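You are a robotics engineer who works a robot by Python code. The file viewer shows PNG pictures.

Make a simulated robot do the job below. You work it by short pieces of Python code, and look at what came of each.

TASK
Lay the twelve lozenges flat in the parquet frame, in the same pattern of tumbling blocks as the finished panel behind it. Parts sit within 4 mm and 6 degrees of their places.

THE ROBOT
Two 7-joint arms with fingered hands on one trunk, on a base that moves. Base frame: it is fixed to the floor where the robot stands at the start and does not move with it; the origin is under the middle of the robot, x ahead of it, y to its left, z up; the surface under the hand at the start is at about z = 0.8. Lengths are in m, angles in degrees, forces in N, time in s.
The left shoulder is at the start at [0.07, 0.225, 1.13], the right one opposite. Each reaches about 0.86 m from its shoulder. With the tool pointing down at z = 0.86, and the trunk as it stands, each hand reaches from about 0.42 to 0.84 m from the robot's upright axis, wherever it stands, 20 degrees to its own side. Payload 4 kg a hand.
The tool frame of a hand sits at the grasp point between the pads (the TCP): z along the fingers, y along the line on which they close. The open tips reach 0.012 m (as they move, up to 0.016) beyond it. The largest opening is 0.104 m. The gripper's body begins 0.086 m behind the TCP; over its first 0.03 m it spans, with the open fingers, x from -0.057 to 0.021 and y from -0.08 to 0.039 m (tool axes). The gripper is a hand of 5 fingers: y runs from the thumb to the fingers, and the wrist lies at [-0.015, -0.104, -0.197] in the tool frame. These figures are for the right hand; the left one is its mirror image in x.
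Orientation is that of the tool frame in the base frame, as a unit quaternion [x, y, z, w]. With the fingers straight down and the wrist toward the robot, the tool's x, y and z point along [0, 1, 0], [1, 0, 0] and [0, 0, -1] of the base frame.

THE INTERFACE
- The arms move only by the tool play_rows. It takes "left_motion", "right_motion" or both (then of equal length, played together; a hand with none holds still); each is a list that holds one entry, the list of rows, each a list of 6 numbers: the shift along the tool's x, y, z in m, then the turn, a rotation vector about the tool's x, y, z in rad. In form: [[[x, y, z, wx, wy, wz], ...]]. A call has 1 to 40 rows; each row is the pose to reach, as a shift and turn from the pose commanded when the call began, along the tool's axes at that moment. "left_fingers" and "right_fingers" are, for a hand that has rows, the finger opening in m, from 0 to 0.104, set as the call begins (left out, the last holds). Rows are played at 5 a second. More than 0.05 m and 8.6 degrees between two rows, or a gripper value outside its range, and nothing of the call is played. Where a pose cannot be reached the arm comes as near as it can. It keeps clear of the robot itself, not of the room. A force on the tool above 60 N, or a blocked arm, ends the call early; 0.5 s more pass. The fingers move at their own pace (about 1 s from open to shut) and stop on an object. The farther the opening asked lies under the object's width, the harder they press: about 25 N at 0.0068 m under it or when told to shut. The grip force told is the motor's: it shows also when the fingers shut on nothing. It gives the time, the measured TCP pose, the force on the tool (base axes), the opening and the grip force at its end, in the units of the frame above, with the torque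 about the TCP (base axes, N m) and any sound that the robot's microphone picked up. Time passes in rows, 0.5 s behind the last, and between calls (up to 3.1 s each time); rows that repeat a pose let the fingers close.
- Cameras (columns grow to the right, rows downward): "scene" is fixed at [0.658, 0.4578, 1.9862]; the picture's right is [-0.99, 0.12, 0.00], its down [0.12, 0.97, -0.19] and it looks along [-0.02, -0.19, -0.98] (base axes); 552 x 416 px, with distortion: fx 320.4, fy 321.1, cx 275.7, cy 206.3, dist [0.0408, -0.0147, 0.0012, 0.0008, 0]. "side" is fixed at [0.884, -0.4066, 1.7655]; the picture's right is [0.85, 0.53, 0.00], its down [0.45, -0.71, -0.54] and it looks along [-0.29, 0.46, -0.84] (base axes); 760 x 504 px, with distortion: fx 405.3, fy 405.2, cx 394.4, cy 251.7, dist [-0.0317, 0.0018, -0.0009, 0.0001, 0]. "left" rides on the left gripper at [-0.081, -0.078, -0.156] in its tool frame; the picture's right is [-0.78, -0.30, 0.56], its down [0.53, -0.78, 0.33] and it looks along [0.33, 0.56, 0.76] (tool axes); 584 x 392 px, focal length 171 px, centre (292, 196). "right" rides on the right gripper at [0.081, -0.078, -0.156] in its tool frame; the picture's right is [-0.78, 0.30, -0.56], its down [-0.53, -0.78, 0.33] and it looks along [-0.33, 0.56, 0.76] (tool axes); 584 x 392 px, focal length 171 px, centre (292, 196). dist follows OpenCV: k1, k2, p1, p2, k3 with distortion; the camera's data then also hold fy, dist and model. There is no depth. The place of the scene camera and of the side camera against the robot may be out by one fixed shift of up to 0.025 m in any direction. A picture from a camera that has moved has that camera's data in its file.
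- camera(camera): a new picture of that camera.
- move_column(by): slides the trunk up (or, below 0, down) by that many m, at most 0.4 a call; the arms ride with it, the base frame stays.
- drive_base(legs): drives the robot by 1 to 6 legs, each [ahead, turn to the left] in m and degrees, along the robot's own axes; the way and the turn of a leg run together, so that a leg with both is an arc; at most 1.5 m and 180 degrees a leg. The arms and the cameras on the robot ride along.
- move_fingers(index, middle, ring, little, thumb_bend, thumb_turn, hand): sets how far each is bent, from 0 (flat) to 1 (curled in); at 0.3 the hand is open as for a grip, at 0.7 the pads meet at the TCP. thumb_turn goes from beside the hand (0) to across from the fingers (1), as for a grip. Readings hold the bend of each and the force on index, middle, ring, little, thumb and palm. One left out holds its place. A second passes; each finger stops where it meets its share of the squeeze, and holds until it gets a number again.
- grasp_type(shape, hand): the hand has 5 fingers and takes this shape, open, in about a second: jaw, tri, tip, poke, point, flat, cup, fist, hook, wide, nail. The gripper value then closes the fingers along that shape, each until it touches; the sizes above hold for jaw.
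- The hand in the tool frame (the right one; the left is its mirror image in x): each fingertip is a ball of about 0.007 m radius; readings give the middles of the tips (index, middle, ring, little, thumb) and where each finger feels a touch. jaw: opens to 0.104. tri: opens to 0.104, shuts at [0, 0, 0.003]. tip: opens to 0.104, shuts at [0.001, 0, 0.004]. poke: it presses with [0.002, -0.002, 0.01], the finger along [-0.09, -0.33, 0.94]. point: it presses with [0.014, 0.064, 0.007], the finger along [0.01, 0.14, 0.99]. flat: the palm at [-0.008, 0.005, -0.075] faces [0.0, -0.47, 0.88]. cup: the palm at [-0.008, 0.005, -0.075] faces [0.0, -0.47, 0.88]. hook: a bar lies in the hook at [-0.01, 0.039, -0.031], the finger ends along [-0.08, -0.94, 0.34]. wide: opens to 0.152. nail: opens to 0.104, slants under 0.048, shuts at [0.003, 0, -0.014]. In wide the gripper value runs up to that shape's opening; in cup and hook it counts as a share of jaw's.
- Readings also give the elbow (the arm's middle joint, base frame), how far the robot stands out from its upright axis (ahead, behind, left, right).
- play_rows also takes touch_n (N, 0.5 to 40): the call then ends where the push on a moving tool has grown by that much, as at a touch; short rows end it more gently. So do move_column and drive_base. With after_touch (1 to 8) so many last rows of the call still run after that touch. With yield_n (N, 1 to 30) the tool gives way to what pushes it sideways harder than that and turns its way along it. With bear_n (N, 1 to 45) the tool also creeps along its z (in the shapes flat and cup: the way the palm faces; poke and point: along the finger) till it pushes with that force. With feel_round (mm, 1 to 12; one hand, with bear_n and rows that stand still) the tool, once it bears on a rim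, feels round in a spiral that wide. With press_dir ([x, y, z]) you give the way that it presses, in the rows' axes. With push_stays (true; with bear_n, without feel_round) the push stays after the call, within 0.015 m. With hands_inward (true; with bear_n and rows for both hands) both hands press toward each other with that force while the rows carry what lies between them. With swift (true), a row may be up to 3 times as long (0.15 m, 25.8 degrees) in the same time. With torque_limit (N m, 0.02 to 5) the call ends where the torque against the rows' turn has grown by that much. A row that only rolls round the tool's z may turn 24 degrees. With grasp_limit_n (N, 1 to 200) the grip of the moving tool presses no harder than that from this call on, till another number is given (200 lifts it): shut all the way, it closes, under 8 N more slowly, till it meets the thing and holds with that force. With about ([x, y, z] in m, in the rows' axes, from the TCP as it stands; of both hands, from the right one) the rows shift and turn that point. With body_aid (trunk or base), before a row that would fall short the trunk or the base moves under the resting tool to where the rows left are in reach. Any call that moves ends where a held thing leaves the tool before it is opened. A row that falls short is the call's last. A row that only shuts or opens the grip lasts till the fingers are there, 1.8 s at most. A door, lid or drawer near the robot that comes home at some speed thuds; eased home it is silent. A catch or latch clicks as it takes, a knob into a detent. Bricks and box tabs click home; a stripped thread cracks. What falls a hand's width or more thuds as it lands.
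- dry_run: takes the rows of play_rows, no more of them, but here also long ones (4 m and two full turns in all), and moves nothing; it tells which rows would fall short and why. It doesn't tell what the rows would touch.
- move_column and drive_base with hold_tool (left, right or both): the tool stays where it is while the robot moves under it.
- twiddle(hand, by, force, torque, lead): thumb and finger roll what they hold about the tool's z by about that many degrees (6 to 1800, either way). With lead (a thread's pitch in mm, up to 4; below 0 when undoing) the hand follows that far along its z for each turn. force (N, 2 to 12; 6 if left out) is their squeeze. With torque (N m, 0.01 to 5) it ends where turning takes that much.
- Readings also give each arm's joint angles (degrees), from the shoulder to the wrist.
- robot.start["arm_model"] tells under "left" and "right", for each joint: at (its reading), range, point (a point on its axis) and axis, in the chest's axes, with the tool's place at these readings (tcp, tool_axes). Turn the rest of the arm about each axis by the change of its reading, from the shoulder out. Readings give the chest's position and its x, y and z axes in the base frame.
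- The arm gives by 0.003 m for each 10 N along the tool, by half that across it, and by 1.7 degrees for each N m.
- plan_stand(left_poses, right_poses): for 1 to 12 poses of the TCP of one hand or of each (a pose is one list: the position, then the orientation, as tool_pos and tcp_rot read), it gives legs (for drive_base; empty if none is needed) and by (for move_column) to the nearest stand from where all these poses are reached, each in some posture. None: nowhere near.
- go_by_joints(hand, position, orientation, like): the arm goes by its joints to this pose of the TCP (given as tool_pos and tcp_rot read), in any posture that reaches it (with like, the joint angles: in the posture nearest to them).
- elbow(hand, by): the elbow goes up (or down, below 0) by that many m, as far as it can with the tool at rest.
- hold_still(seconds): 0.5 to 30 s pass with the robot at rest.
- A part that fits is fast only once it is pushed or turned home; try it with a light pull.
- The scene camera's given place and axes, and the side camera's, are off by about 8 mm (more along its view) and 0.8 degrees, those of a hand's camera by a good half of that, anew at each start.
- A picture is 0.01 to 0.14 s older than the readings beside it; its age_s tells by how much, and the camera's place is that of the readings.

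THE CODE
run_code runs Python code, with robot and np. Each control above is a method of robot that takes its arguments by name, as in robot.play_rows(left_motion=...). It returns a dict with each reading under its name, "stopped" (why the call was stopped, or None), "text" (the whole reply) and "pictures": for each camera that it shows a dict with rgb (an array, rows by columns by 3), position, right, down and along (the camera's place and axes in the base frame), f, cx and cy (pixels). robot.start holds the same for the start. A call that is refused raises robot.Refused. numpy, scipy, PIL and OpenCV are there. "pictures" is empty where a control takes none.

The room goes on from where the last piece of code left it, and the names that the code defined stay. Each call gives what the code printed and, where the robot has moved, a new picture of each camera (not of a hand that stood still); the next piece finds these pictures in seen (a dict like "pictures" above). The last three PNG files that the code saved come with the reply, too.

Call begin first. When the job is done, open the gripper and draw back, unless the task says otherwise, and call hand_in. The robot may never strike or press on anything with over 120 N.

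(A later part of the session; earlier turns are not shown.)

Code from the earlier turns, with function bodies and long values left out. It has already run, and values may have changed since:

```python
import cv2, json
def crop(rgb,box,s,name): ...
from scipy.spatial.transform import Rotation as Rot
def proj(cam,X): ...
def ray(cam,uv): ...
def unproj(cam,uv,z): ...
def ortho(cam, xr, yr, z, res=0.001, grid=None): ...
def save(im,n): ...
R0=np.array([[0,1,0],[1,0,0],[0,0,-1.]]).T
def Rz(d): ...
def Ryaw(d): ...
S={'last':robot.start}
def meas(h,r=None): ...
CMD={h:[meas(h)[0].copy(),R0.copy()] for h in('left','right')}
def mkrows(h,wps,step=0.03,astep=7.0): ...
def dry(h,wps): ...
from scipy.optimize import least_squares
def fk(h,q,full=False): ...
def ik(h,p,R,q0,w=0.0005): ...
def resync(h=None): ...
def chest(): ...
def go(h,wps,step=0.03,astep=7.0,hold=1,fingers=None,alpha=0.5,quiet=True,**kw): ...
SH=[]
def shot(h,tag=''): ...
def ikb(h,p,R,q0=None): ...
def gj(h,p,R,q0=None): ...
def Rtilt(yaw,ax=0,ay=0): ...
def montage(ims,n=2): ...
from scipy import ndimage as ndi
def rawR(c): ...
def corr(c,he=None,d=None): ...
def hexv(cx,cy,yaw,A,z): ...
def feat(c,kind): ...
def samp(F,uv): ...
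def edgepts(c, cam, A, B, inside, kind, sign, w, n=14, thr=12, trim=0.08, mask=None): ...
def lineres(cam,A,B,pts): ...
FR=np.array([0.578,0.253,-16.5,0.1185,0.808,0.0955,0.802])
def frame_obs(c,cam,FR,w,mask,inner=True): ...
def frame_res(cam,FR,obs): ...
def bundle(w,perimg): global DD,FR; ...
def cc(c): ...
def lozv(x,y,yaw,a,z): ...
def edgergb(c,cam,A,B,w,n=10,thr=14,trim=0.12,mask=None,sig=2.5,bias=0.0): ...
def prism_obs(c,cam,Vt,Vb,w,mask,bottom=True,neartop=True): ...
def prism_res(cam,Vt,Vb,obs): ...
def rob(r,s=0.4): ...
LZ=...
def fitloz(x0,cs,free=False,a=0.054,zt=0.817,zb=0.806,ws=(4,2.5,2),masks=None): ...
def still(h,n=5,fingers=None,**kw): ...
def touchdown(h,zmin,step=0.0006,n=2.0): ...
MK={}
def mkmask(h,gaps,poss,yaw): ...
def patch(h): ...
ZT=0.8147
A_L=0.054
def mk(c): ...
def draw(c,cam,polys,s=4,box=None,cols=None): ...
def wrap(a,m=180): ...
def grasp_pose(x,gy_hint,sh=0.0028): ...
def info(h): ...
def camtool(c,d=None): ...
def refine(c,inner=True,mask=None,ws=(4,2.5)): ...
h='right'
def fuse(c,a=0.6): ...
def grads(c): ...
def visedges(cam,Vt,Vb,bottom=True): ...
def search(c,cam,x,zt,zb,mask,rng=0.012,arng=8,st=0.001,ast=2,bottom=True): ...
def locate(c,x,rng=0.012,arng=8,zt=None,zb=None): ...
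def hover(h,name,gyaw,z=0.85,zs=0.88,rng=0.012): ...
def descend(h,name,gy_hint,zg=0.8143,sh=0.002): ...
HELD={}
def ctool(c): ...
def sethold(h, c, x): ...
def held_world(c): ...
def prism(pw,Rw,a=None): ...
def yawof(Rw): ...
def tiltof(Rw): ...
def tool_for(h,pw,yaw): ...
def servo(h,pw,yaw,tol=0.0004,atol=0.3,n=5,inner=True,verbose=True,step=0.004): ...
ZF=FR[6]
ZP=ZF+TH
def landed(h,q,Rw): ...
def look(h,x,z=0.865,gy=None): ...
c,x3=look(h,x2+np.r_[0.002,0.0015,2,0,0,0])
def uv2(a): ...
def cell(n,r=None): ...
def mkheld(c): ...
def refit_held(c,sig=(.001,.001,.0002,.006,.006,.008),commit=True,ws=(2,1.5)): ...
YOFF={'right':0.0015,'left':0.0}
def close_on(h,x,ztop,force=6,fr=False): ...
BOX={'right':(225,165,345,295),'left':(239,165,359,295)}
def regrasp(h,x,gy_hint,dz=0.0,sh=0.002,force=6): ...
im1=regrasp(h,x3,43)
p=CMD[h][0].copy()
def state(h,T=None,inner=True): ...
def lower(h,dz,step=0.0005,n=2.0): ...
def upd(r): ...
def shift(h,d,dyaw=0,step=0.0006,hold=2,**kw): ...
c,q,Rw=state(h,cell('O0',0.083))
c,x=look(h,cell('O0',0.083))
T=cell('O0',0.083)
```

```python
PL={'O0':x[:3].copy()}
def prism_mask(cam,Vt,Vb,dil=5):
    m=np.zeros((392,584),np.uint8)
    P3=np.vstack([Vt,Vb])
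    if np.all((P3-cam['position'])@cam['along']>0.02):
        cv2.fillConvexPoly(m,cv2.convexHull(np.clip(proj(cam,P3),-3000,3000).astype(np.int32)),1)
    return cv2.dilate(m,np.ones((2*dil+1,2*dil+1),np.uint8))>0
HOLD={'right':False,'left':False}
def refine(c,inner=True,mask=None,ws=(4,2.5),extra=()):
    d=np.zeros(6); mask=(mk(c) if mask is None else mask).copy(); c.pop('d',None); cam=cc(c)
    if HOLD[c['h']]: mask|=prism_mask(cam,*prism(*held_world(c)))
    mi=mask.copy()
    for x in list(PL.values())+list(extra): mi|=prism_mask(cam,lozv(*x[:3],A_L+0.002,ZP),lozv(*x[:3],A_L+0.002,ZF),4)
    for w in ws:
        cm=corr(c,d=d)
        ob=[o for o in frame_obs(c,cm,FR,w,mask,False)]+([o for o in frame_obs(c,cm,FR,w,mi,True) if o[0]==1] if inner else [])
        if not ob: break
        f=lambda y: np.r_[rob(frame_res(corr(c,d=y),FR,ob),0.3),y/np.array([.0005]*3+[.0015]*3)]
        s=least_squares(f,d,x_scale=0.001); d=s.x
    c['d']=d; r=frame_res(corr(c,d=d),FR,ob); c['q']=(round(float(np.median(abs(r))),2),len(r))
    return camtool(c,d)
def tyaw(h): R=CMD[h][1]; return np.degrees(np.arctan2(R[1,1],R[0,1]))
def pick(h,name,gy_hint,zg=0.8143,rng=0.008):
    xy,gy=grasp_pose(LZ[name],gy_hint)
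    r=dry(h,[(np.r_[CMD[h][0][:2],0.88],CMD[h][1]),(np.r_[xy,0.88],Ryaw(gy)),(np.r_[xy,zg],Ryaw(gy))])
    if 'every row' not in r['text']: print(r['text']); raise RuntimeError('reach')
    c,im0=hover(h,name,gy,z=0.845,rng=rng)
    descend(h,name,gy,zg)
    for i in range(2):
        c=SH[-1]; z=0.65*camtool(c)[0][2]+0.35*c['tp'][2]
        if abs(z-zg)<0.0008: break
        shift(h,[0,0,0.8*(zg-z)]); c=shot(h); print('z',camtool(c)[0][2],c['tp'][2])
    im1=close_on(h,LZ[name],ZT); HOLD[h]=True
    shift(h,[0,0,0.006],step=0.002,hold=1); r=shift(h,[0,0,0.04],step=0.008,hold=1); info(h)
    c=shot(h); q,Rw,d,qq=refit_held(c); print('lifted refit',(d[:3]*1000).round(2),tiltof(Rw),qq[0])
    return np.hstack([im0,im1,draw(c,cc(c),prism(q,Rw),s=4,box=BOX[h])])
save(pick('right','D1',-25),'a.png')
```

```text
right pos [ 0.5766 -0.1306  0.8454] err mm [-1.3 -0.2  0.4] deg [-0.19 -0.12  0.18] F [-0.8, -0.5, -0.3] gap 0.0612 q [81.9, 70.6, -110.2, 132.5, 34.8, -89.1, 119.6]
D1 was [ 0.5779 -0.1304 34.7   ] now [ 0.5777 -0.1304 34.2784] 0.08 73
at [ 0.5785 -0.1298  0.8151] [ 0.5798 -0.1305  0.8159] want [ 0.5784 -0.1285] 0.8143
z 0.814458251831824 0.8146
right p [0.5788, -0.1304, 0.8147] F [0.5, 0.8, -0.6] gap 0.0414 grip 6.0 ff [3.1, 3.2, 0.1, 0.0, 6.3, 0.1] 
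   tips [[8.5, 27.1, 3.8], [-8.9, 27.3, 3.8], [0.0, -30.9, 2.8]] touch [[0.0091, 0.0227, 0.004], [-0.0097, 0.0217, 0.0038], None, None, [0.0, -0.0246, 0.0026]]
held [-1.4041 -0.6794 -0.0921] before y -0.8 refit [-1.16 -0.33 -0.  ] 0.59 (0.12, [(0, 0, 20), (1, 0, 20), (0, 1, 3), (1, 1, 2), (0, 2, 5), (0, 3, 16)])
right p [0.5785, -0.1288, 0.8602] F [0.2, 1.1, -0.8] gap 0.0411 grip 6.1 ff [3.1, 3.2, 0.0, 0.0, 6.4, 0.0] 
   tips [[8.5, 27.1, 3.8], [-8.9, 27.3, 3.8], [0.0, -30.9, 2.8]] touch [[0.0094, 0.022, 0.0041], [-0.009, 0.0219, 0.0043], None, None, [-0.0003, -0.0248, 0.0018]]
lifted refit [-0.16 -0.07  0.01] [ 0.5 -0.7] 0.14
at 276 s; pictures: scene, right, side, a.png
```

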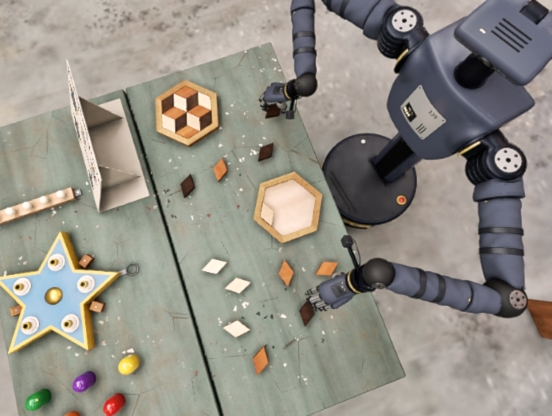

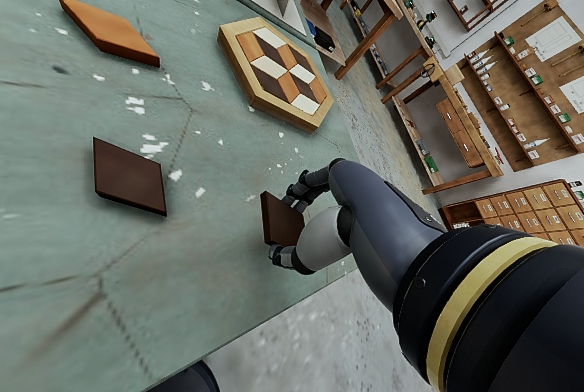

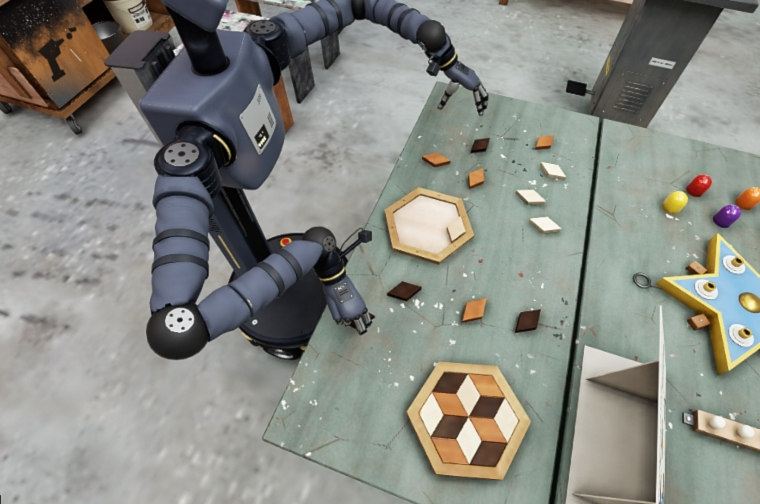

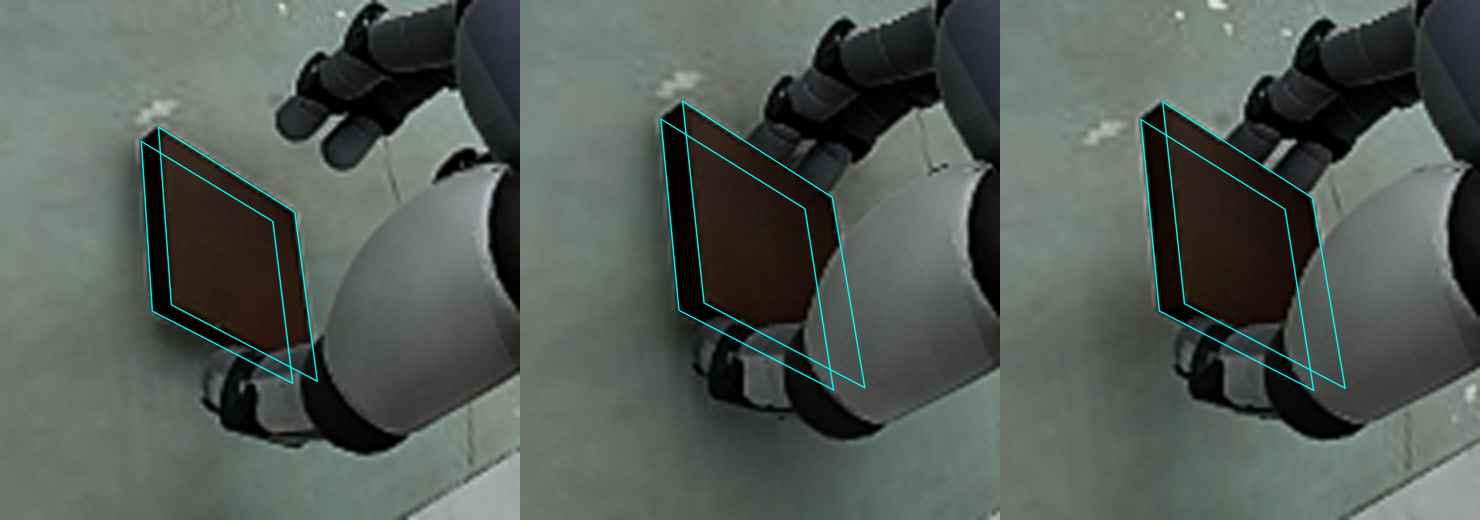

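```python
def carry(h,T,ty,z=0.865):
    H=HELD[h]; off=yawof(R0@H['R'])   # piece yaw at tool yaw 0
    ty=ty+wrap(T[2]-off-ty); R=Ryaw(ty); p=np.r_[T[:2],z]-R@H['p']
    p0,Rc=CMD[h]; wps=[(np.r_[p0[:2],max(p0[2],z)],Rc),(p,R)]
    r=dry(h,wps+[(p-[0,0,0.04],R)])
    if 'every row' not in r['text']: print(r['text']); raise RuntimeError('reach')
    go(h,wps,step=0.02,astep=5,hold=1,quiet=False); c=shot(h); refine(c); fuse(c,0.8); print('tool yaw',ty)
def servo(h,pw,yaw,tol=0.0004,atol=0.3,n=5,step=0.004,ztol=0.0008):
    pw=np.asarray(pw,float)
    for i in range(n):
        p,R=tool_for(h,pw,yaw); go(h,[(p,R)],step=step,astep=3,hold=2,alpha=0)
        c=shot(h); refine(c); q,Rw,d,qq=refit_held(c)
        e=q-pw; ea=wrap(yawof(Rw)-yaw)
        print(' err',(e*1000).round(2),round(ea,2),'tilt',tiltof(Rw),'refit',(d[:3]*1000).round(2),qq[0],'frame',c['q'],'F',S['last'][h+'_wrist_force'])
        if np.linalg.norm(e[:2])<tol and abs(ea)<atol and abs(e[2])<ztol: break
        fuse(c,0.8)
    return c,q,Rw
def scene_polys(): return [lozv(*x[:3],A_L,ZP) for x in PL.values()]
def show(c,q,Rw,s=5):
    P_=list(prism(q,Rw)); O_=scene_polys()
    return draw(c,cc(c),P_+O_,s=s,box=BOX[c['h']],cols=[(0,255,255)]*2+[(255,0,255)]*len(O_))
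def nudge(h,T,q,Rw,dz=0.0,g=1.0):
    e=T[:2]-q[:2]; shift(h,np.r_[g*e,dz],g*wrap(T[2]-yawof(Rw)))
def release(h,name,T,op=0.056):
    still(h,4,op); HOLD[h]=False; info(h)
    shift(h,[0,0,0.012],step=0.004,hold=0); 
    p=CMD[h][0].copy(); p[2]=0.868; go(h,[(p,CMD[h][1])],step=0.01,hold=2,alpha=0,fingers=0.062)
    c=shot(h); refine(c,extra=[T]); fuse(c); x,m,n=locate(c,T,0.003,3,ZP,ZF); PL[name]=x[:3].copy()
    print('LIES',name,x[:3],'off',((x[:2]-T[:2])*1000).round(2),round(wrap(x[2]-T[2]),2),round(m,2),n)
    return draw(c,cc(c),scene_polys(),s=5,box=(205,165,335,295) if h=='right' else (249,165,379,295))
h='right'; T=cell('O5',0.083); Ti=cell('O5',0.0818)
carry(h,T,-17)
c,q,Rw=servo(h,[Ti[0],Ti[1],ZP+0.017],T[2],step=0.008,tol=0.0006,atol=0.4)
r=lower(h,0.0155,step=0.0006)
c,q,Rw=state(h,T); save(show(c,q,Rw),'a.png')
```

```text
right pos [0.6284 0.1803 0.8658] err mm [0.9 0.6 0.9] deg [ 0.37  0.27 -0.08] F [-0.5, -0.4, -0.6] gap 0.041 q [81.7, 17.4, -98.7, 90.1, 48.7, -94.8, 116.0]
tool yaw -17.645470276793333
 err [0.63 0.9  0.67] -0.0 tilt [ 0.2 -0.1] refit [0.03 0.1  0.01] 0.13 frame (0.04, 45) F [-0.3, -0.2, 0.5]
 err [-0.4   0.13  0.35] -0.0 tilt [ 0.1 -0.6] refit [0.01 0.03 0.01] 0.14 frame (0.03, 47) F [0.4, 0.8, 0.1]
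STOPPED: stopped in row 21 (right hand): the force on the tool changed by as much as was asked; the
right p [0.6266, 0.1812, 0.8285] F [-0.1, 0.4, 0.8] gap 0.041 grip 5.7 ff [3.9, 3.0, 0.0, 0.0, 6.1, 0.0] 
   tips [[8.5, 27.1, 3.8], [-8.9, 27.3, 3.8], [0.0, -30.9, 2.8]] touch [[0.0093, 0.0231, 0.005], [-0.0096, 0.0219, 0.0043], None, None, [-0.0007, -0.025, 0.0032]]
piece [0.6245 0.1792] yaw 42.95 height 5.38 tilt [ 0.  -0.6] refit [0.01 0.03 0.02] res 0.09 frame (0.03, 49) | off [-1.72  0.7 ] -0.05
at 286 s; pictures: scene, right, side, a.png
```

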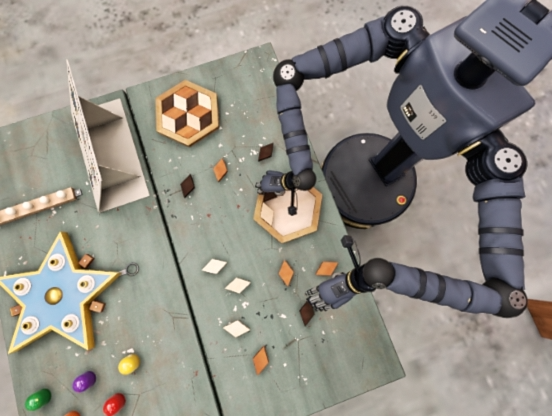

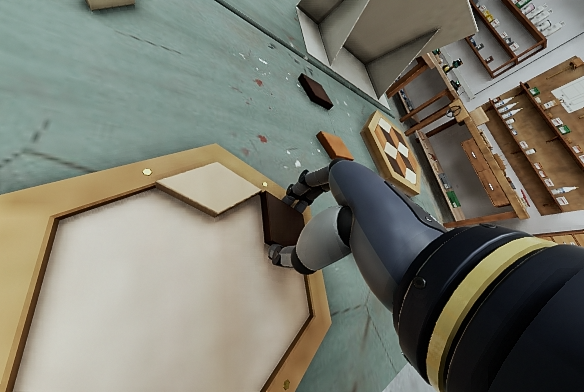

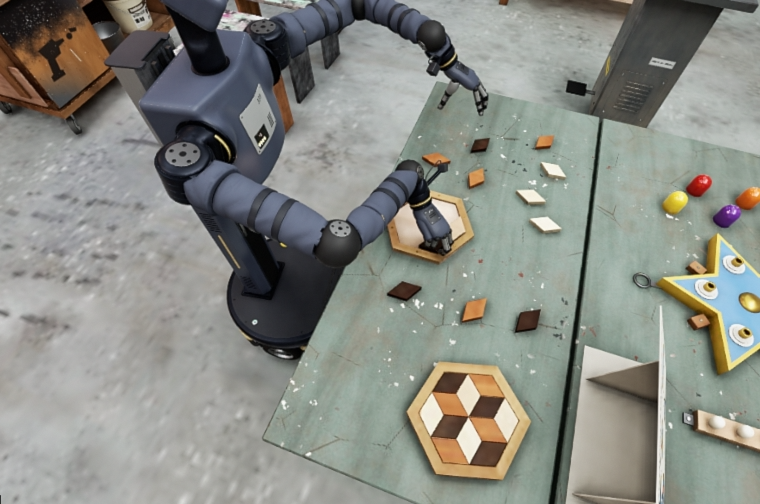

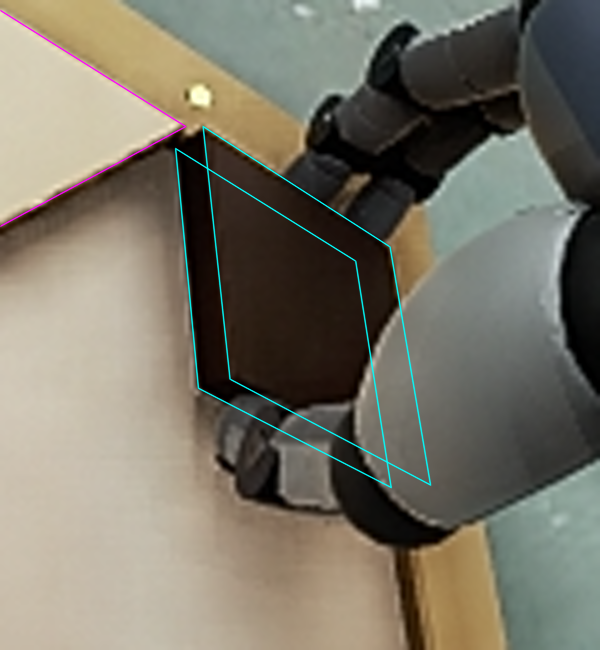

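```python
nudge(h,T,q,Rw,0.0002); c,q,Rw=state(h,T); info(h)
save(release(h,'O5',T),'a.png')
save(pick('right','D2',104),'b.png')
```

```text
piece [0.6266 0.1779] yaw 42.96 height 5.52 tilt [ 0.  -0.6] refit [-0.14  0.04  0.02] res 0.11 frame (0.03, 48) | off [ 0.38 -0.62] -0.04
right p [0.6287, 0.1794, 0.829] F [-0.6, 0.7, 0.6] gap 0.0411 grip 6.3 ff [3.0, 3.9, 0.1, 0.0, 6.4, 0.1] 
   tips [[8.5, 27.1, 3.8], [-8.9, 27.3, 3.8], [0.0, -30.9, 2.8]] touch [[0.0089, 0.0223, 0.0047], [-0.0101, 0.0224, 0.0052], None, None, [0.0002, -0.0254, 0.0031]]
right p [0.6287, 0.1792, 0.8289] F [0.4, 0.7, 0.1] gap 0.0569 grip 0.1 ff [0.0, 0.3, 0.1, 0.0, 0.0, 0.0] 
   tips [[8.9, 34.9, 3.9], [-9.2, 35.3, 4.1], [-1.1, -35.7, 3.7]] touch [None, [-0.0132, 0.0343, 0.0126], None, None, None]
LIES O5 [  0.6258   0.1782 401.9224] off [-0.49 -0.3 ] -1.08 0.1 71
right pos [0.6289 0.0137 0.8443] err mm [ 1.6 -1.6 -0.7] deg [-0.21 -0.14  0.02] F [-0.2, 0.5, 0.5] gap 0.0629 q [81.7, 56.3, -101.5, 90.9, 119.8, -49.4, -64.1]
D2 was [ 0.6273  0.0153 44.5   ] now [ 0.6271  0.0151 44.428 ] 0.06 75
at [0.629  0.0161 0.8155] [0.6291 0.0153 0.8158] want [0.6292 0.0152] 0.8143
z 0.8128785756587156 0.8145
z 0.8134085857898082 0.8145
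right p [0.6274, 0.0139, 0.8144] F [-0.4, 0.5, 0.4] gap 0.0417 grip 5.9 ff [3.3, 2.8, 0.0, 0.1, 6.1, 0.0] 
   tips [[8.7, 26.3, 3.8], [-7.3, 26.2, 4.6], [-0.3, -31.9, 2.6]] touch [[0.0091, 0.0212, 0.0038], [-0.0089, 0.0213, 0.0043], None, None, [-0.0009, -0.0264, 0.0036]]
held [ 0.9234 -2.3711 -1.0034] before y -0.8 refit [-0.01 -1.05  0.  ] 0.65 (0.11, [(1, 0, 8), (0, 2, 9)])
right p [0.6271, 0.013, 0.8609] F [0.0, -0.7, -0.2] gap 0.0417 grip 6.1 ff [3.3, 2.8, 0.1, 0.0, 6.1, 0.0] 
   tips [[8.7, 26.3, 3.8], [-7.3, 26.2, 4.6], [-0.3, -31.9, 2.6]] touch [[0.0091, 0.0215, 0.0042], [-0.0091, 0.022, 0.0045], None, None, [0.0007, -0.0264, 0.0033]]
lifted refit [-0.03  0.11 -0.01] [-0.1 -0. ] 0.09
at 305 s; pictures: scene, right, side, a.png, b.png
```

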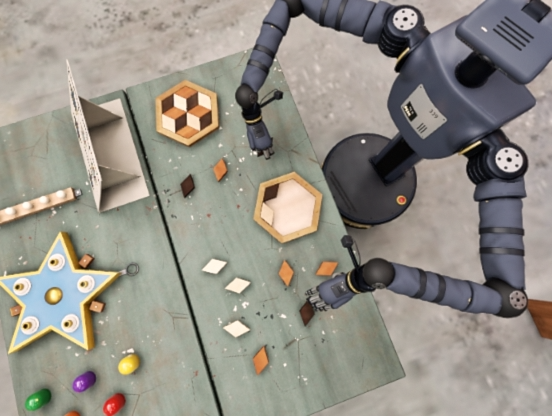

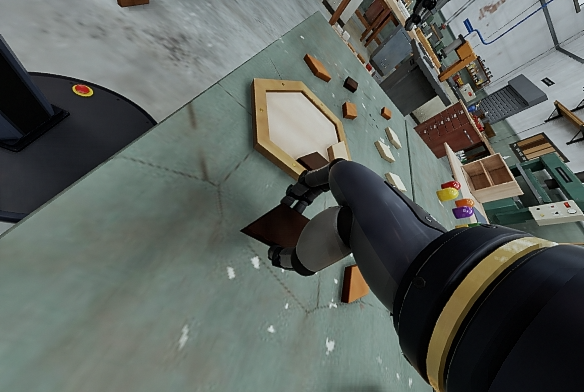

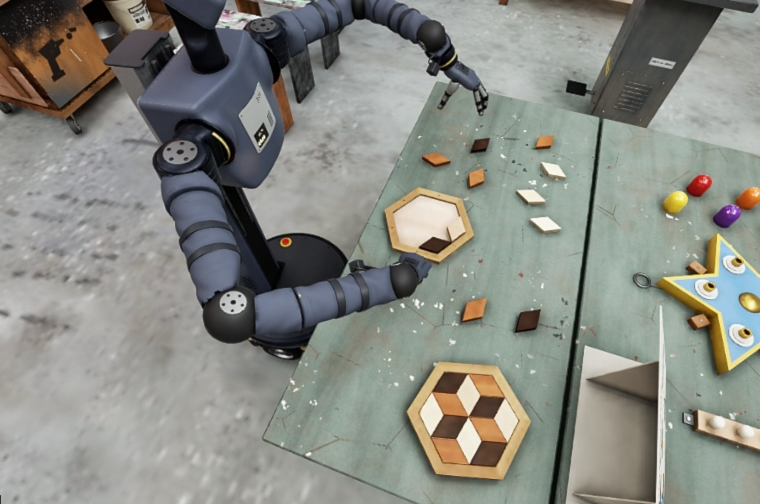

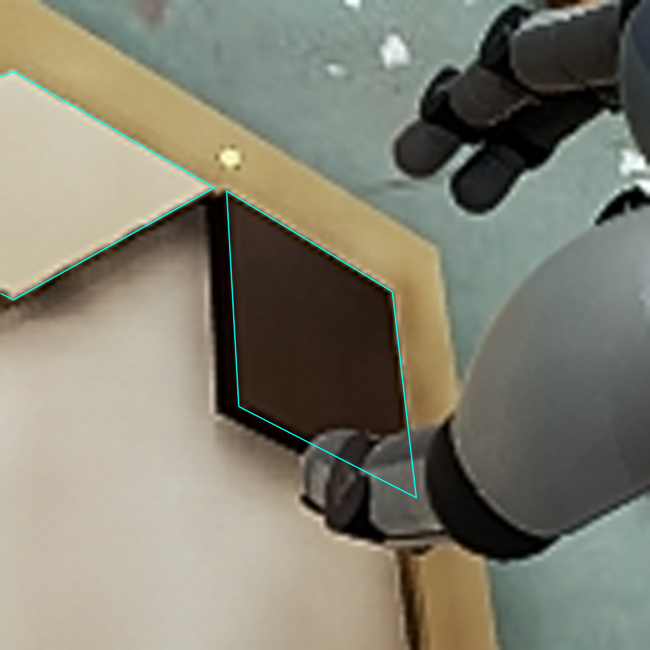

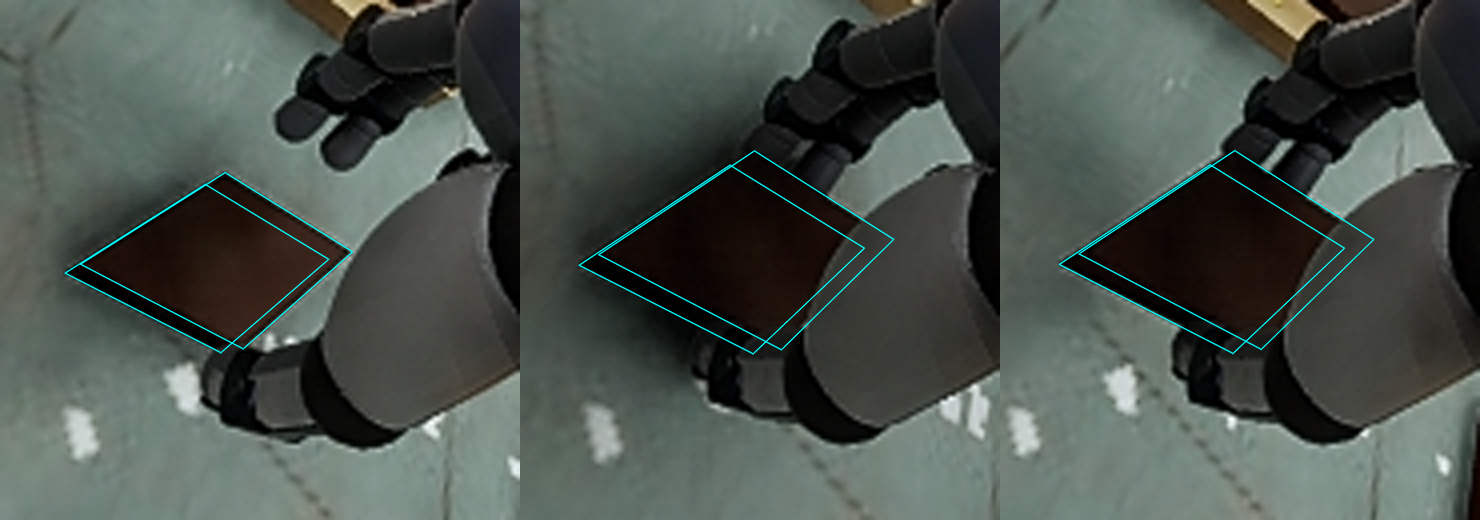

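```python
def prism_obs(c,cam,Vt,Vb,w,mask,bottom=True,neartop=True):
    obs=[]; ctr=Vt.mean(0); u=proj(cam,ctr*0.6+0.4*Vt[np.argmax(abs(proj(cam,Vt)[:,0]-(584 if c.get('h')=='right' else 0)))])
    H,W=c['rgb'].shape[:2]
    dark=c['rgb'][int(np.clip(u[1],0,H-1)),int(np.clip(u[0],0,W-1)),0]<85
    for k in range(4):
        A,B=Vt[k],Vt[(k+1)%4]; e=B-A; nrm=np.cross(e,Vt[k]-Vb[k]); nrm/=np.linalg.norm(nrm)
        if nrm@(A-ctr)<0: nrm=-nrm
        todo=[]
        if (cam['position']-A)@nrm<=0: todo=[(0,w)]
        else:
            wid=abs(lineres(cam,A,B,proj(cam,(Vb[k]+Vb[(k+1)%4])[None]/2)))[0]
            if wid>3.5:
                ww=min(w,max(1.5,wid*0.45))
                todo=([(0,ww)] if neartop else [])+([(1,ww)] if bottom else [])
            else: todo=[(1,w)] if dark else [(0,min(w,1.5))]
        for t,ww in todo:
            V=(Vt,Vb)[t]; p=edgergb(c,cam,V[k],V[(k+1)%4],ww,mask=mask)
            if len(p): obs.append((t,k,p))
    return obs
PL['O5'][2]=43+wrap(PL['O5'][2]-43)
T=cell('O2',0.083); Ti=cell('O2',0.0818)
carry(h,T,103)
c=SH[-1]; print(refit_held(c,sig=(.002,.002,.00005,.003,.003,.02),ws=(3,2,1.5))[2:],HELD[h]['p'])
c,q,Rw=servo(h,[Ti[0],Ti[1],ZP+0.017],T[2],step=0.008,tol=0.0006,atol=0.4)
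r=lower(h,0.0155,step=0.0006)
c,q,Rw=state(h,T); save(show(c,q,Rw),'a.png')
```

```text
right pos [0.5138 0.3003 0.8641] err mm [ 0.3 -2.   0.1] deg [-0.37  0.19 -0.15] F [-0.4, -0.8, 0.8] gap 0.042 q [83.4, 16.2, -100.9, 84.1, 95.2, -40.5, -16.8]
tool yaw 102.47610995602959
(array([-0.0002, -0.0003,  0.    ,  0.0001, -0.    , -0.0056]), (0.05, [(0, 0, 1), (1, 0, 14), (0, 2, 14), (1, 3, 16)])) [ 0.0012 -0.0025 -0.001 ]
 err [-0.69  0.28  0.5 ] -0.17 tilt [0.1 0.1] refit [-0.56 -0.19  0.  ] 0.07 frame (0.04, 40) F [0.6, 0.3, 0.3]
 err [-0.14  0.21  0.12] 0.17 tilt [-0.2  0.1] refit [0.4  0.08 0.02] 0.05 frame (0.05, 40) F [-0.2, 0.4, -1.1]
STOPPED: stopped in row 20 (right hand): the force on the tool changed by as much as was asked; the
right p [0.5144, 0.3035, 0.8279] F [-0.9, 0.1, 0.6] gap 0.0417 grip 5.9 ff [4.1, 3.2, 0.1, 0.0, 6.3, 0.1] 
   tips [[9.0, 25.7, 4.4], [-8.8, 25.8, 2.3], [-0.3, -31.7, 3.5]] touch [[0.0099, 0.0224, 0.0058], [-0.0096, 0.0203, 0.0026], None, None, [-0.0002, -0.0267, 0.0033]]
piece [0.5142 0.2998] yaw -136.50 height 6.11 tilt [-0.3  0. ] refit [ 0.59 -0.23  0.03] res 0.13 frame (0.05, 40) | off [ 1.1  -0.14] 0.50
at 316 s; pictures: scene, right, side, a.png
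```

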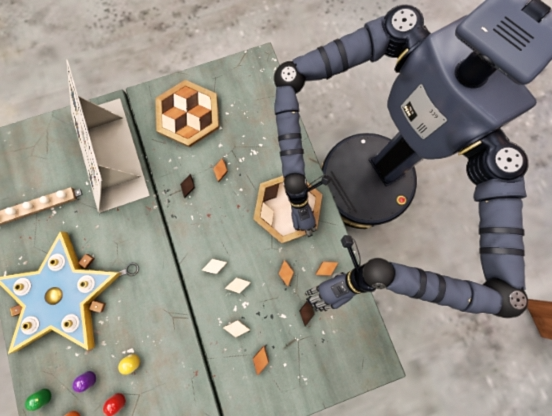

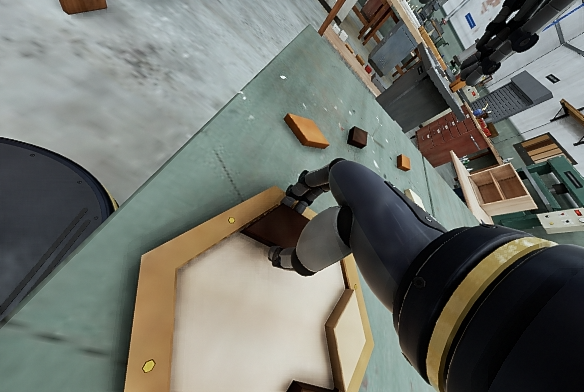

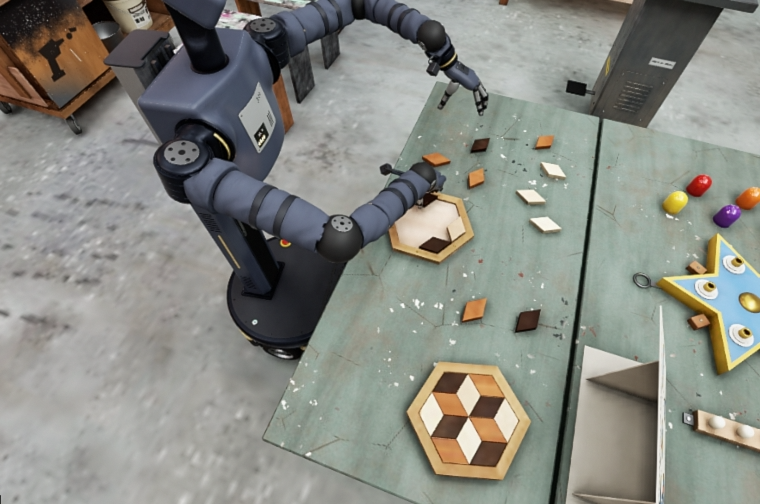

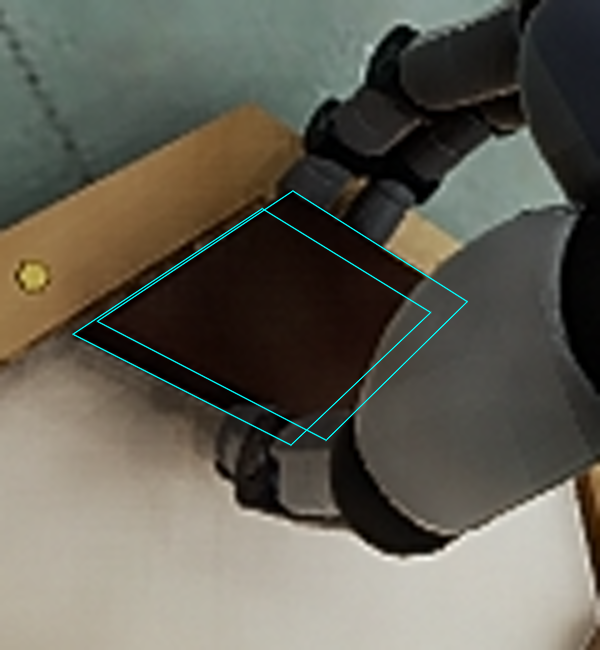

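```python
shift(h,[-0.0008,0.0002,0.0002]); info(h)
save(release(h,'O2',T),'a.png')
go(h,[(np.r_[CMD[h][0][:2],0.89],CMD[h][1]),([0.66,0.15,0.89],Ryaw(40))])
save(pick('right','O1',15),'b.png')
```

```text
right p [0.5123, 0.3033, 0.8297] F [0.3, 0.4, 0.7] gap 0.0417 grip 5.9 ff [4.0, 2.9, 0.1, 0.0, 6.3, 0.1] 
   tips [[9.0, 25.7, 4.4], [-8.8, 25.8, 2.3], [-0.3, -31.7, 3.5]] touch [[0.0093, 0.0214, 0.0048], [-0.0093, 0.0193, 0.0031], None, None, [0.0007, -0.0273, 0.0027]]
right p [0.5123, 0.3036, 0.8298] F [0.1, 0.6, 1.0] gap 0.0568 grip 0.1 ff [0.1, 0.2, 0.1, 0.0, 0.0, 0.0] 
   tips [[9.0, 35.0, 4.4], [-8.3, 36.8, 4.3], [-0.3, -35.8, 2.7]] touch None
LIES O2 [  0.5116   0.2994 222.8956] off [-1.47 -0.53] -0.1 0.17 77
right pos [0.8077 0.066  0.8465] err mm [ 1.  -0.4  1.5] deg [ 0.25 -0.05 -0.21] F [0.2, 0.7, -0.1] gap 0.0624 q [84.2, 36.1, -104.5, 71.3, 58.0, -47.9, 60.3]
O1 was [ 0.8067  0.0664 75.    ] now [ 0.8089  0.0654 75.3011] 0.14 80
at [0.8083 0.0676 0.8138] [0.8086 0.0671 0.8137] want [0.8076 0.0677] 0.8143
right p [0.8087, 0.0673, 0.8139] F [-0.1, -0.3, -0.2] gap 0.0426 grip 6.1 ff [3.1, 3.2, 0.0, 0.0, 6.1, 0.1] 
   tips [[8.3, 27.7, 3.5], [-7.4, 28.3, 3.6], [0.2, -30.1, 3.8]] touch [[0.0093, 0.0227, 0.0039], [-0.0084, 0.0219, 0.0041], None, None, [0.001, -0.0256, 0.0034]]
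held [-1.9182 -0.7116 -0.7499] before y -0.7 refit [-0.09 -1.16 -0.  ] 0.09 (0.16, [(0, 0, 20), (1, 0, 20), (0, 1, 2), (0, 2, 4), (0, 3, 20)])
right p [0.807, 0.0666, 0.8625] F [0.1, -0.3, 0.6] gap 0.0426 grip 5.9 ff [3.0, 3.1, 0.1, 0.0, 6.1, 0.0] 
   tips [[8.3, 27.7, 3.5], [-8.8, 26.9, 4.1], [0.2, -30.1, 3.8]] touch [[0.0087, 0.0221, 0.0042], [-0.0086, 0.022, 0.004], None, None, [0.0, -0.0252, 0.0036]]
lifted refit [ 0.13  0.02 -0.01] [ 0.2 -0.2] 0.2
at 333 s; pictures: scene, right, side, a.png, b.png
```

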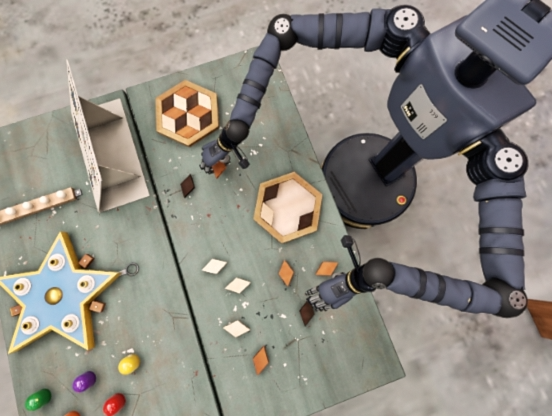

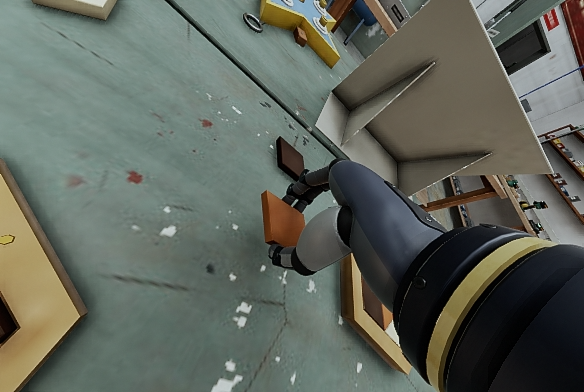

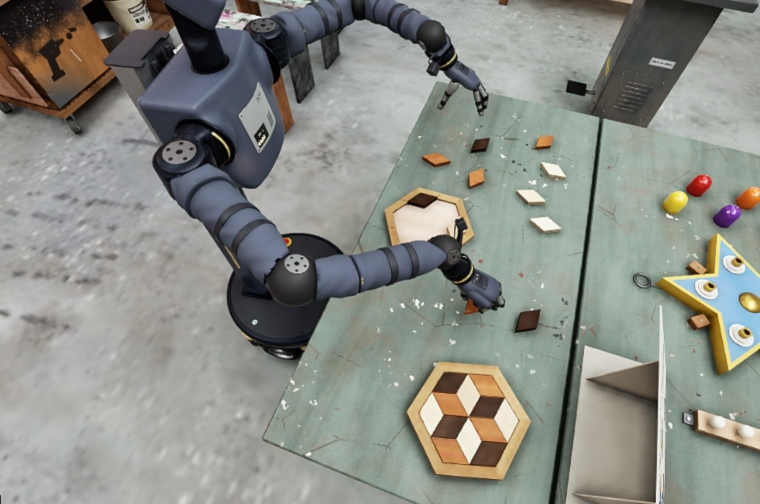

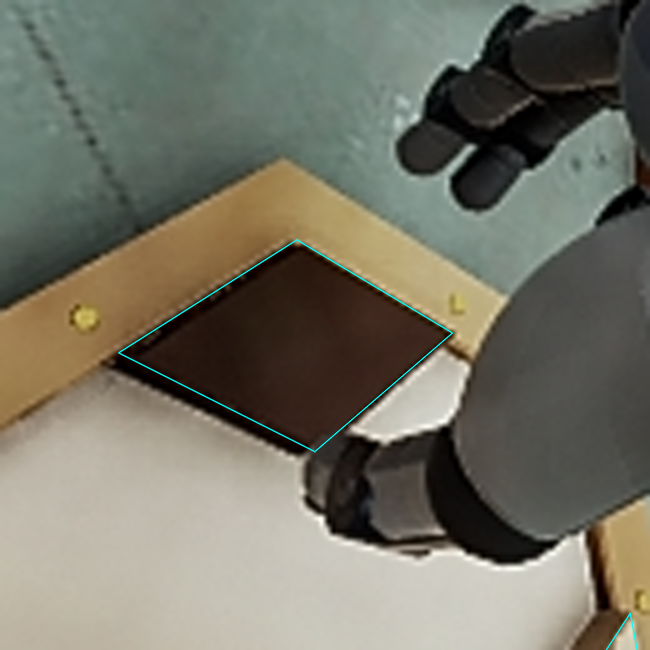

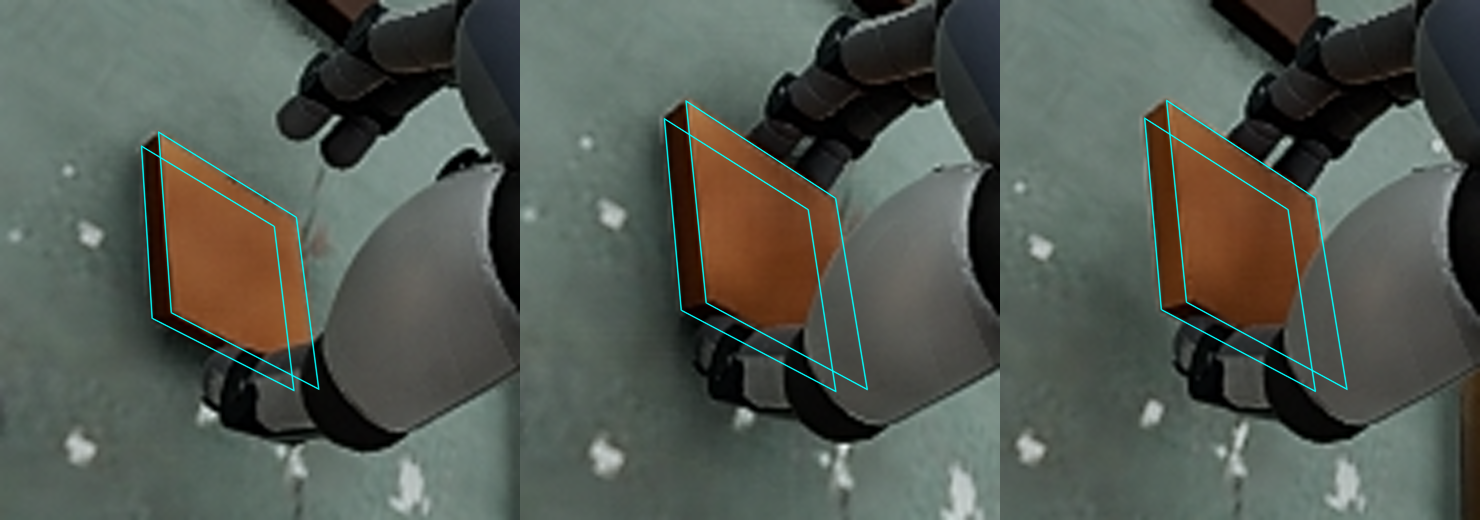

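```python
def state(h,T=None,commit=False):
    c=shot(h); refine(c); q,Rw=held_world(c); q2,Rw2,d,qq=refit_held(c,commit=commit)
    if commit: q,Rw=q2,Rw2
    s='piece %s yaw %.2f height %.2f tilt %s (refit %s %.2f res %s) frame %s'%(q[:2],yawof(Rw),(q[2]-ZP)*1000,tiltof(Rw),(d[:3]*1000).round(2),np.degrees(d[5]),qq[0],c['q'])
    if T is not None: s+=' | off %s %.2f'%(((q[:2]-T[:2])*1000).round(2),wrap(yawof(Rw)-T[2]))
    print(s); return c,q,Rw
def servo(h,pw,yaw,tol=0.0004,atol=0.3,n=5,step=0.004,ztol=0.0008):
    pw=np.asarray(pw,float)
    for i in range(n):
        p,R=tool_for(h,pw,yaw); go(h,[(p,R)],step=step,astep=3,hold=2,alpha=0)
        c=shot(h); refine(c); q,Rw=held_world(c); _,_,d,qq=refit_held(c,commit=False)
        e=q-pw; ea=wrap(yawof(Rw)-yaw)
        print(' err',(e*1000).round(2),round(ea,2),'tilt',tiltof(Rw),'(refit',(d[:3]*1000).round(2),np.degrees(d[5]).round(2),qq[0],') frame',c['q'],'F',S['last'][h+'_wrist_force'])
        if np.linalg.norm(e[:2])<tol and abs(ea)<atol and abs(e[2])<ztol: break
        fuse(c,0.8)
    return c,q,Rw
T=cell('O1',0.083); Ti=cell('O1',0.0818)
go(h,[([0.66,0.2,0.875],Ryaw(55))],step=0.02,astep=5)
carry(h,T,103)
c,q,Rw=servo(h,[Ti[0],Ti[1],ZP+0.017],T[2],step=0.008,tol=0.0006,atol=0.4)
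r=lower(h,0.0155,step=0.0006)
c,q,Rw=state(h,T); save(show(c,q,Rw),'a.png')
```

```text
right pos [0.5912 0.3187 0.863 ] err mm [-0.7 -0.  -1.3] deg [-0.33 -0.15  0.16] F [0.5, 0.0, 0.0] gap 0.0418 q [78.9, 10.6, -92.1, 61.9, 104.3, -49.6, -38.1]
tool yaw 103.01737905139797
 err [-0.04 -0.07  1.07] 0.33 tilt [-0.1  0.1] (refit [ 0.5  -0.48 -0.02] 0.12 0.15 ) frame (0.03, 33) F [0.2, 0.1, -0.2]
 err [-0.53  0.38 -0.31] -0.19 tilt [0.  0.8] (refit [ 0.53 -0.39  0.01] -0.07 0.19 ) frame (0.03, 33) F [0.6, -0.4, -0.9]
 err [-0.3   0.36 -0.09] -0.21 tilt [-0.   0.8] (refit [ 0.51 -0.34  0.01] 0.09 0.17 ) frame (0.03, 33) F [0.6, 0.4, -0.8]
STOPPED: stopped in row 22 (right hand): the force on the tool changed by as much as was asked; the
right p [0.5913, 0.3174, 0.8287] F [-0.6, -0.5, 0.4] gap 0.0428 grip 6.2 ff [4.3, 2.9, 0.1, 0.0, 6.0, 0.0] 
   tips [[8.2, 26.7, 4.1], [-7.6, 26.8, 3.3], [1.5, -31.0, 3.2]] touch [[0.0102, 0.0237, 0.0058], [-0.0079, 0.0225, 0.0036], None, None, [0.0005, -0.0246, 0.0031]]
piece [0.5935 0.3176] yaw 162.72 height 5.71 tilt [0.1 0.7] (refit [-0.14 -0.62 -0.01] -0.04 res 0.16) frame (0.06, 36) | off [-0.45 -0.98] -0.28
at 346 s; pictures: scene, right, side, a.png
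```

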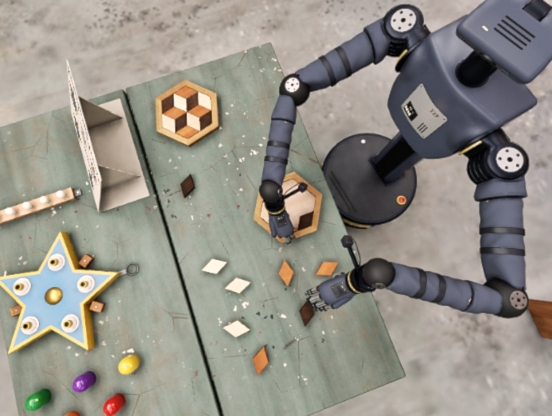

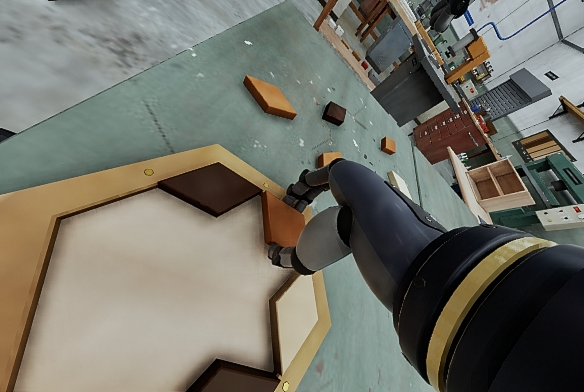

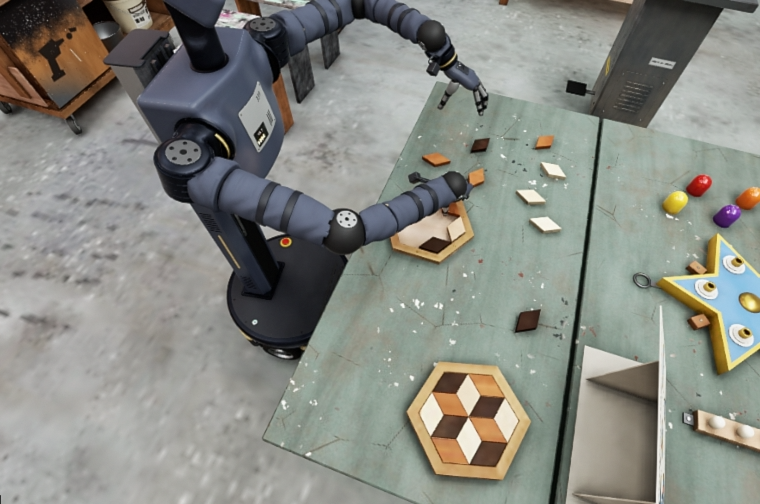

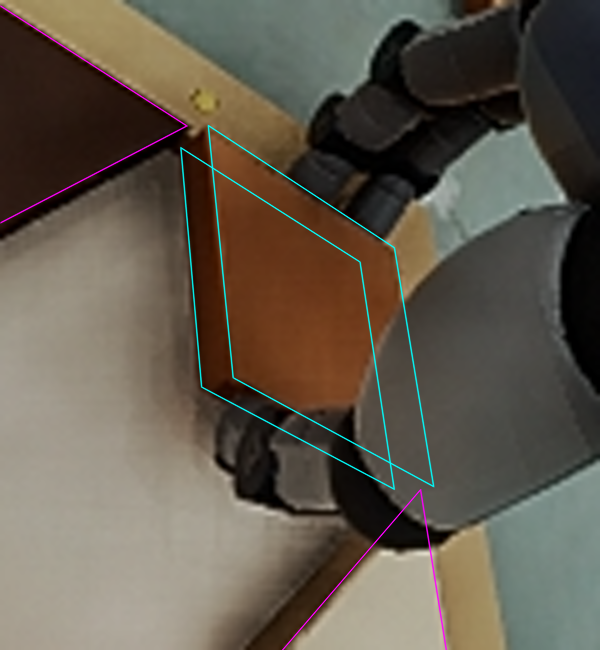

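```python
shift(h,[0.0005,0.0014,0.0002],0.3); info(h); c,q,Rw=state(h,T)
save(release(h,'O1',T),'a.png')
go('right',[(np.r_[CMD[h][0][:2],0.90],CMD[h][1]),([0.62,0.15,0.92],Ryaw(50)),([0.66,-0.05,0.96],Ryaw(23))],quiet=False)
h='left'
upd(robot.grasp_type(shape='tri',hand='left'))
go('left',[([0.60,0.40,0.95],Ryaw(10))],fingers=0.047,quiet=False)
def mkmask(h,gaps,poss,yaw):
    out=[]
    for g in gaps:
        cs=[]
        for p in poss:
            go(h,[(p,Ryaw(yaw))],fingers=g,hold=4); cs.append(shot(h))
        st=np.array([c['rgb'] for c in cs]).astype(np.float32); lum=st.mean(3)
        m=(lum.max(0)-lum.min(0)<30)&(lum.mean(0)<150)&((st[...,1]-st[...,0]).max(0)<10)
        m=ndi.binary_opening(ndi.binary_closing(m,iterations=1),iterations=2)
        body=np.zeros_like(m,np.uint8)
        for poly in(np.array([[345,166],[375,176],[445,228],[490,228],[584,256],[584,392],[410,392],[398,315],[358,255],[338,184]]),np.array([[304,244],[318,220],[338,208],[358,208],[358,254],[318,274],[288,268],[286,250]])):
            cv2.fillPoly(body,[np.c_[584-poly[:,0],poly[:,1]+4].astype(np.int32)],1)
        m|=body>0
        lab,nl=ndi.label(m); m=lab==lab[350,84]
        m=ndi.binary_dilation(ndi.binary_fill_holes(m),iterations=4); MK[h,g]=m
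        im=cs[0]['rgb'].copy(); im[m^ndi.binary_erosion(m)]=(255,0,0)
        out.append(cv2.resize(im[130:330,184:394],None,fx=3.5,fy=3.5,interpolation=cv2.INTER_NEAREST))
    return np.hstack(out)
save(mkmask('left',[0.047,0.062],[[0.57,0.25,0.86],[0.70,0.36,0.86],[0.66,0.40,0.87],[0.52,0.42,0.87]],10),'b.png')
```

```text
right p [0.5916, 0.3177, 0.8287] F [-0.4, -0.1, 0.4] gap 0.0428 grip 6.0 ff [4.0, 2.9, 0.1, 0.0, 6.2, 0.0] 
   tips [[8.2, 26.7, 4.1], [-7.6, 26.8, 3.3], [1.5, -31.0, 3.2]] touch [[0.0103, 0.0227, 0.0049], [-0.0072, 0.0223, 0.003], None, None, [0.0009, -0.0246, 0.003]]
piece [0.5936 0.3177] yaw 163.34 height 5.90 tilt [0.1 0.6] (refit [-0.03 -0.65 -0.01] 0.05 res 0.16) frame (0.03, 36) | off [-0.33 -0.89] 0.34
right p [0.5917, 0.3179, 0.8289] F [-0.2, 0.2, -0.2] gap 0.0566 grip 0.0 ff [0.3, 0.1, 0.0, 0.1, 0.0, 0.0] 
   tips [[10.1, 36.0, 3.5], [-9.2, 34.1, 2.9], [-0.7, -36.1, 3.1]] touch [[0.0133, 0.0378, 0.012], None, None, None, None]
LIES O1 [  0.5923   0.3174 164.8544] off [-1.62 -1.21] 1.85 0.18 74
right pos [ 0.6619 -0.0504  0.9588] err mm [ 1.9 -0.4 -1.2] deg [-0.22  0.29 -0.16] F [0.1, 0.3, -0.1] gap 0.0624 q [95.2, 71.2, -100.7, 119.1, 58.2, -60.4, 56.9]
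left pos [0.5976 0.3996 0.9508] err mm [-2.4 -0.4  0.8] deg [ 0.1  -0.24  0.18] F [0.2, -0.4, -1.1] gap 0.0466 q [81.1, 38.9, -83.3, 93.0, 57.4, -64.1, 46.7]
at 373 s; pictures: scene, right, left, side, a.png, b.png
```

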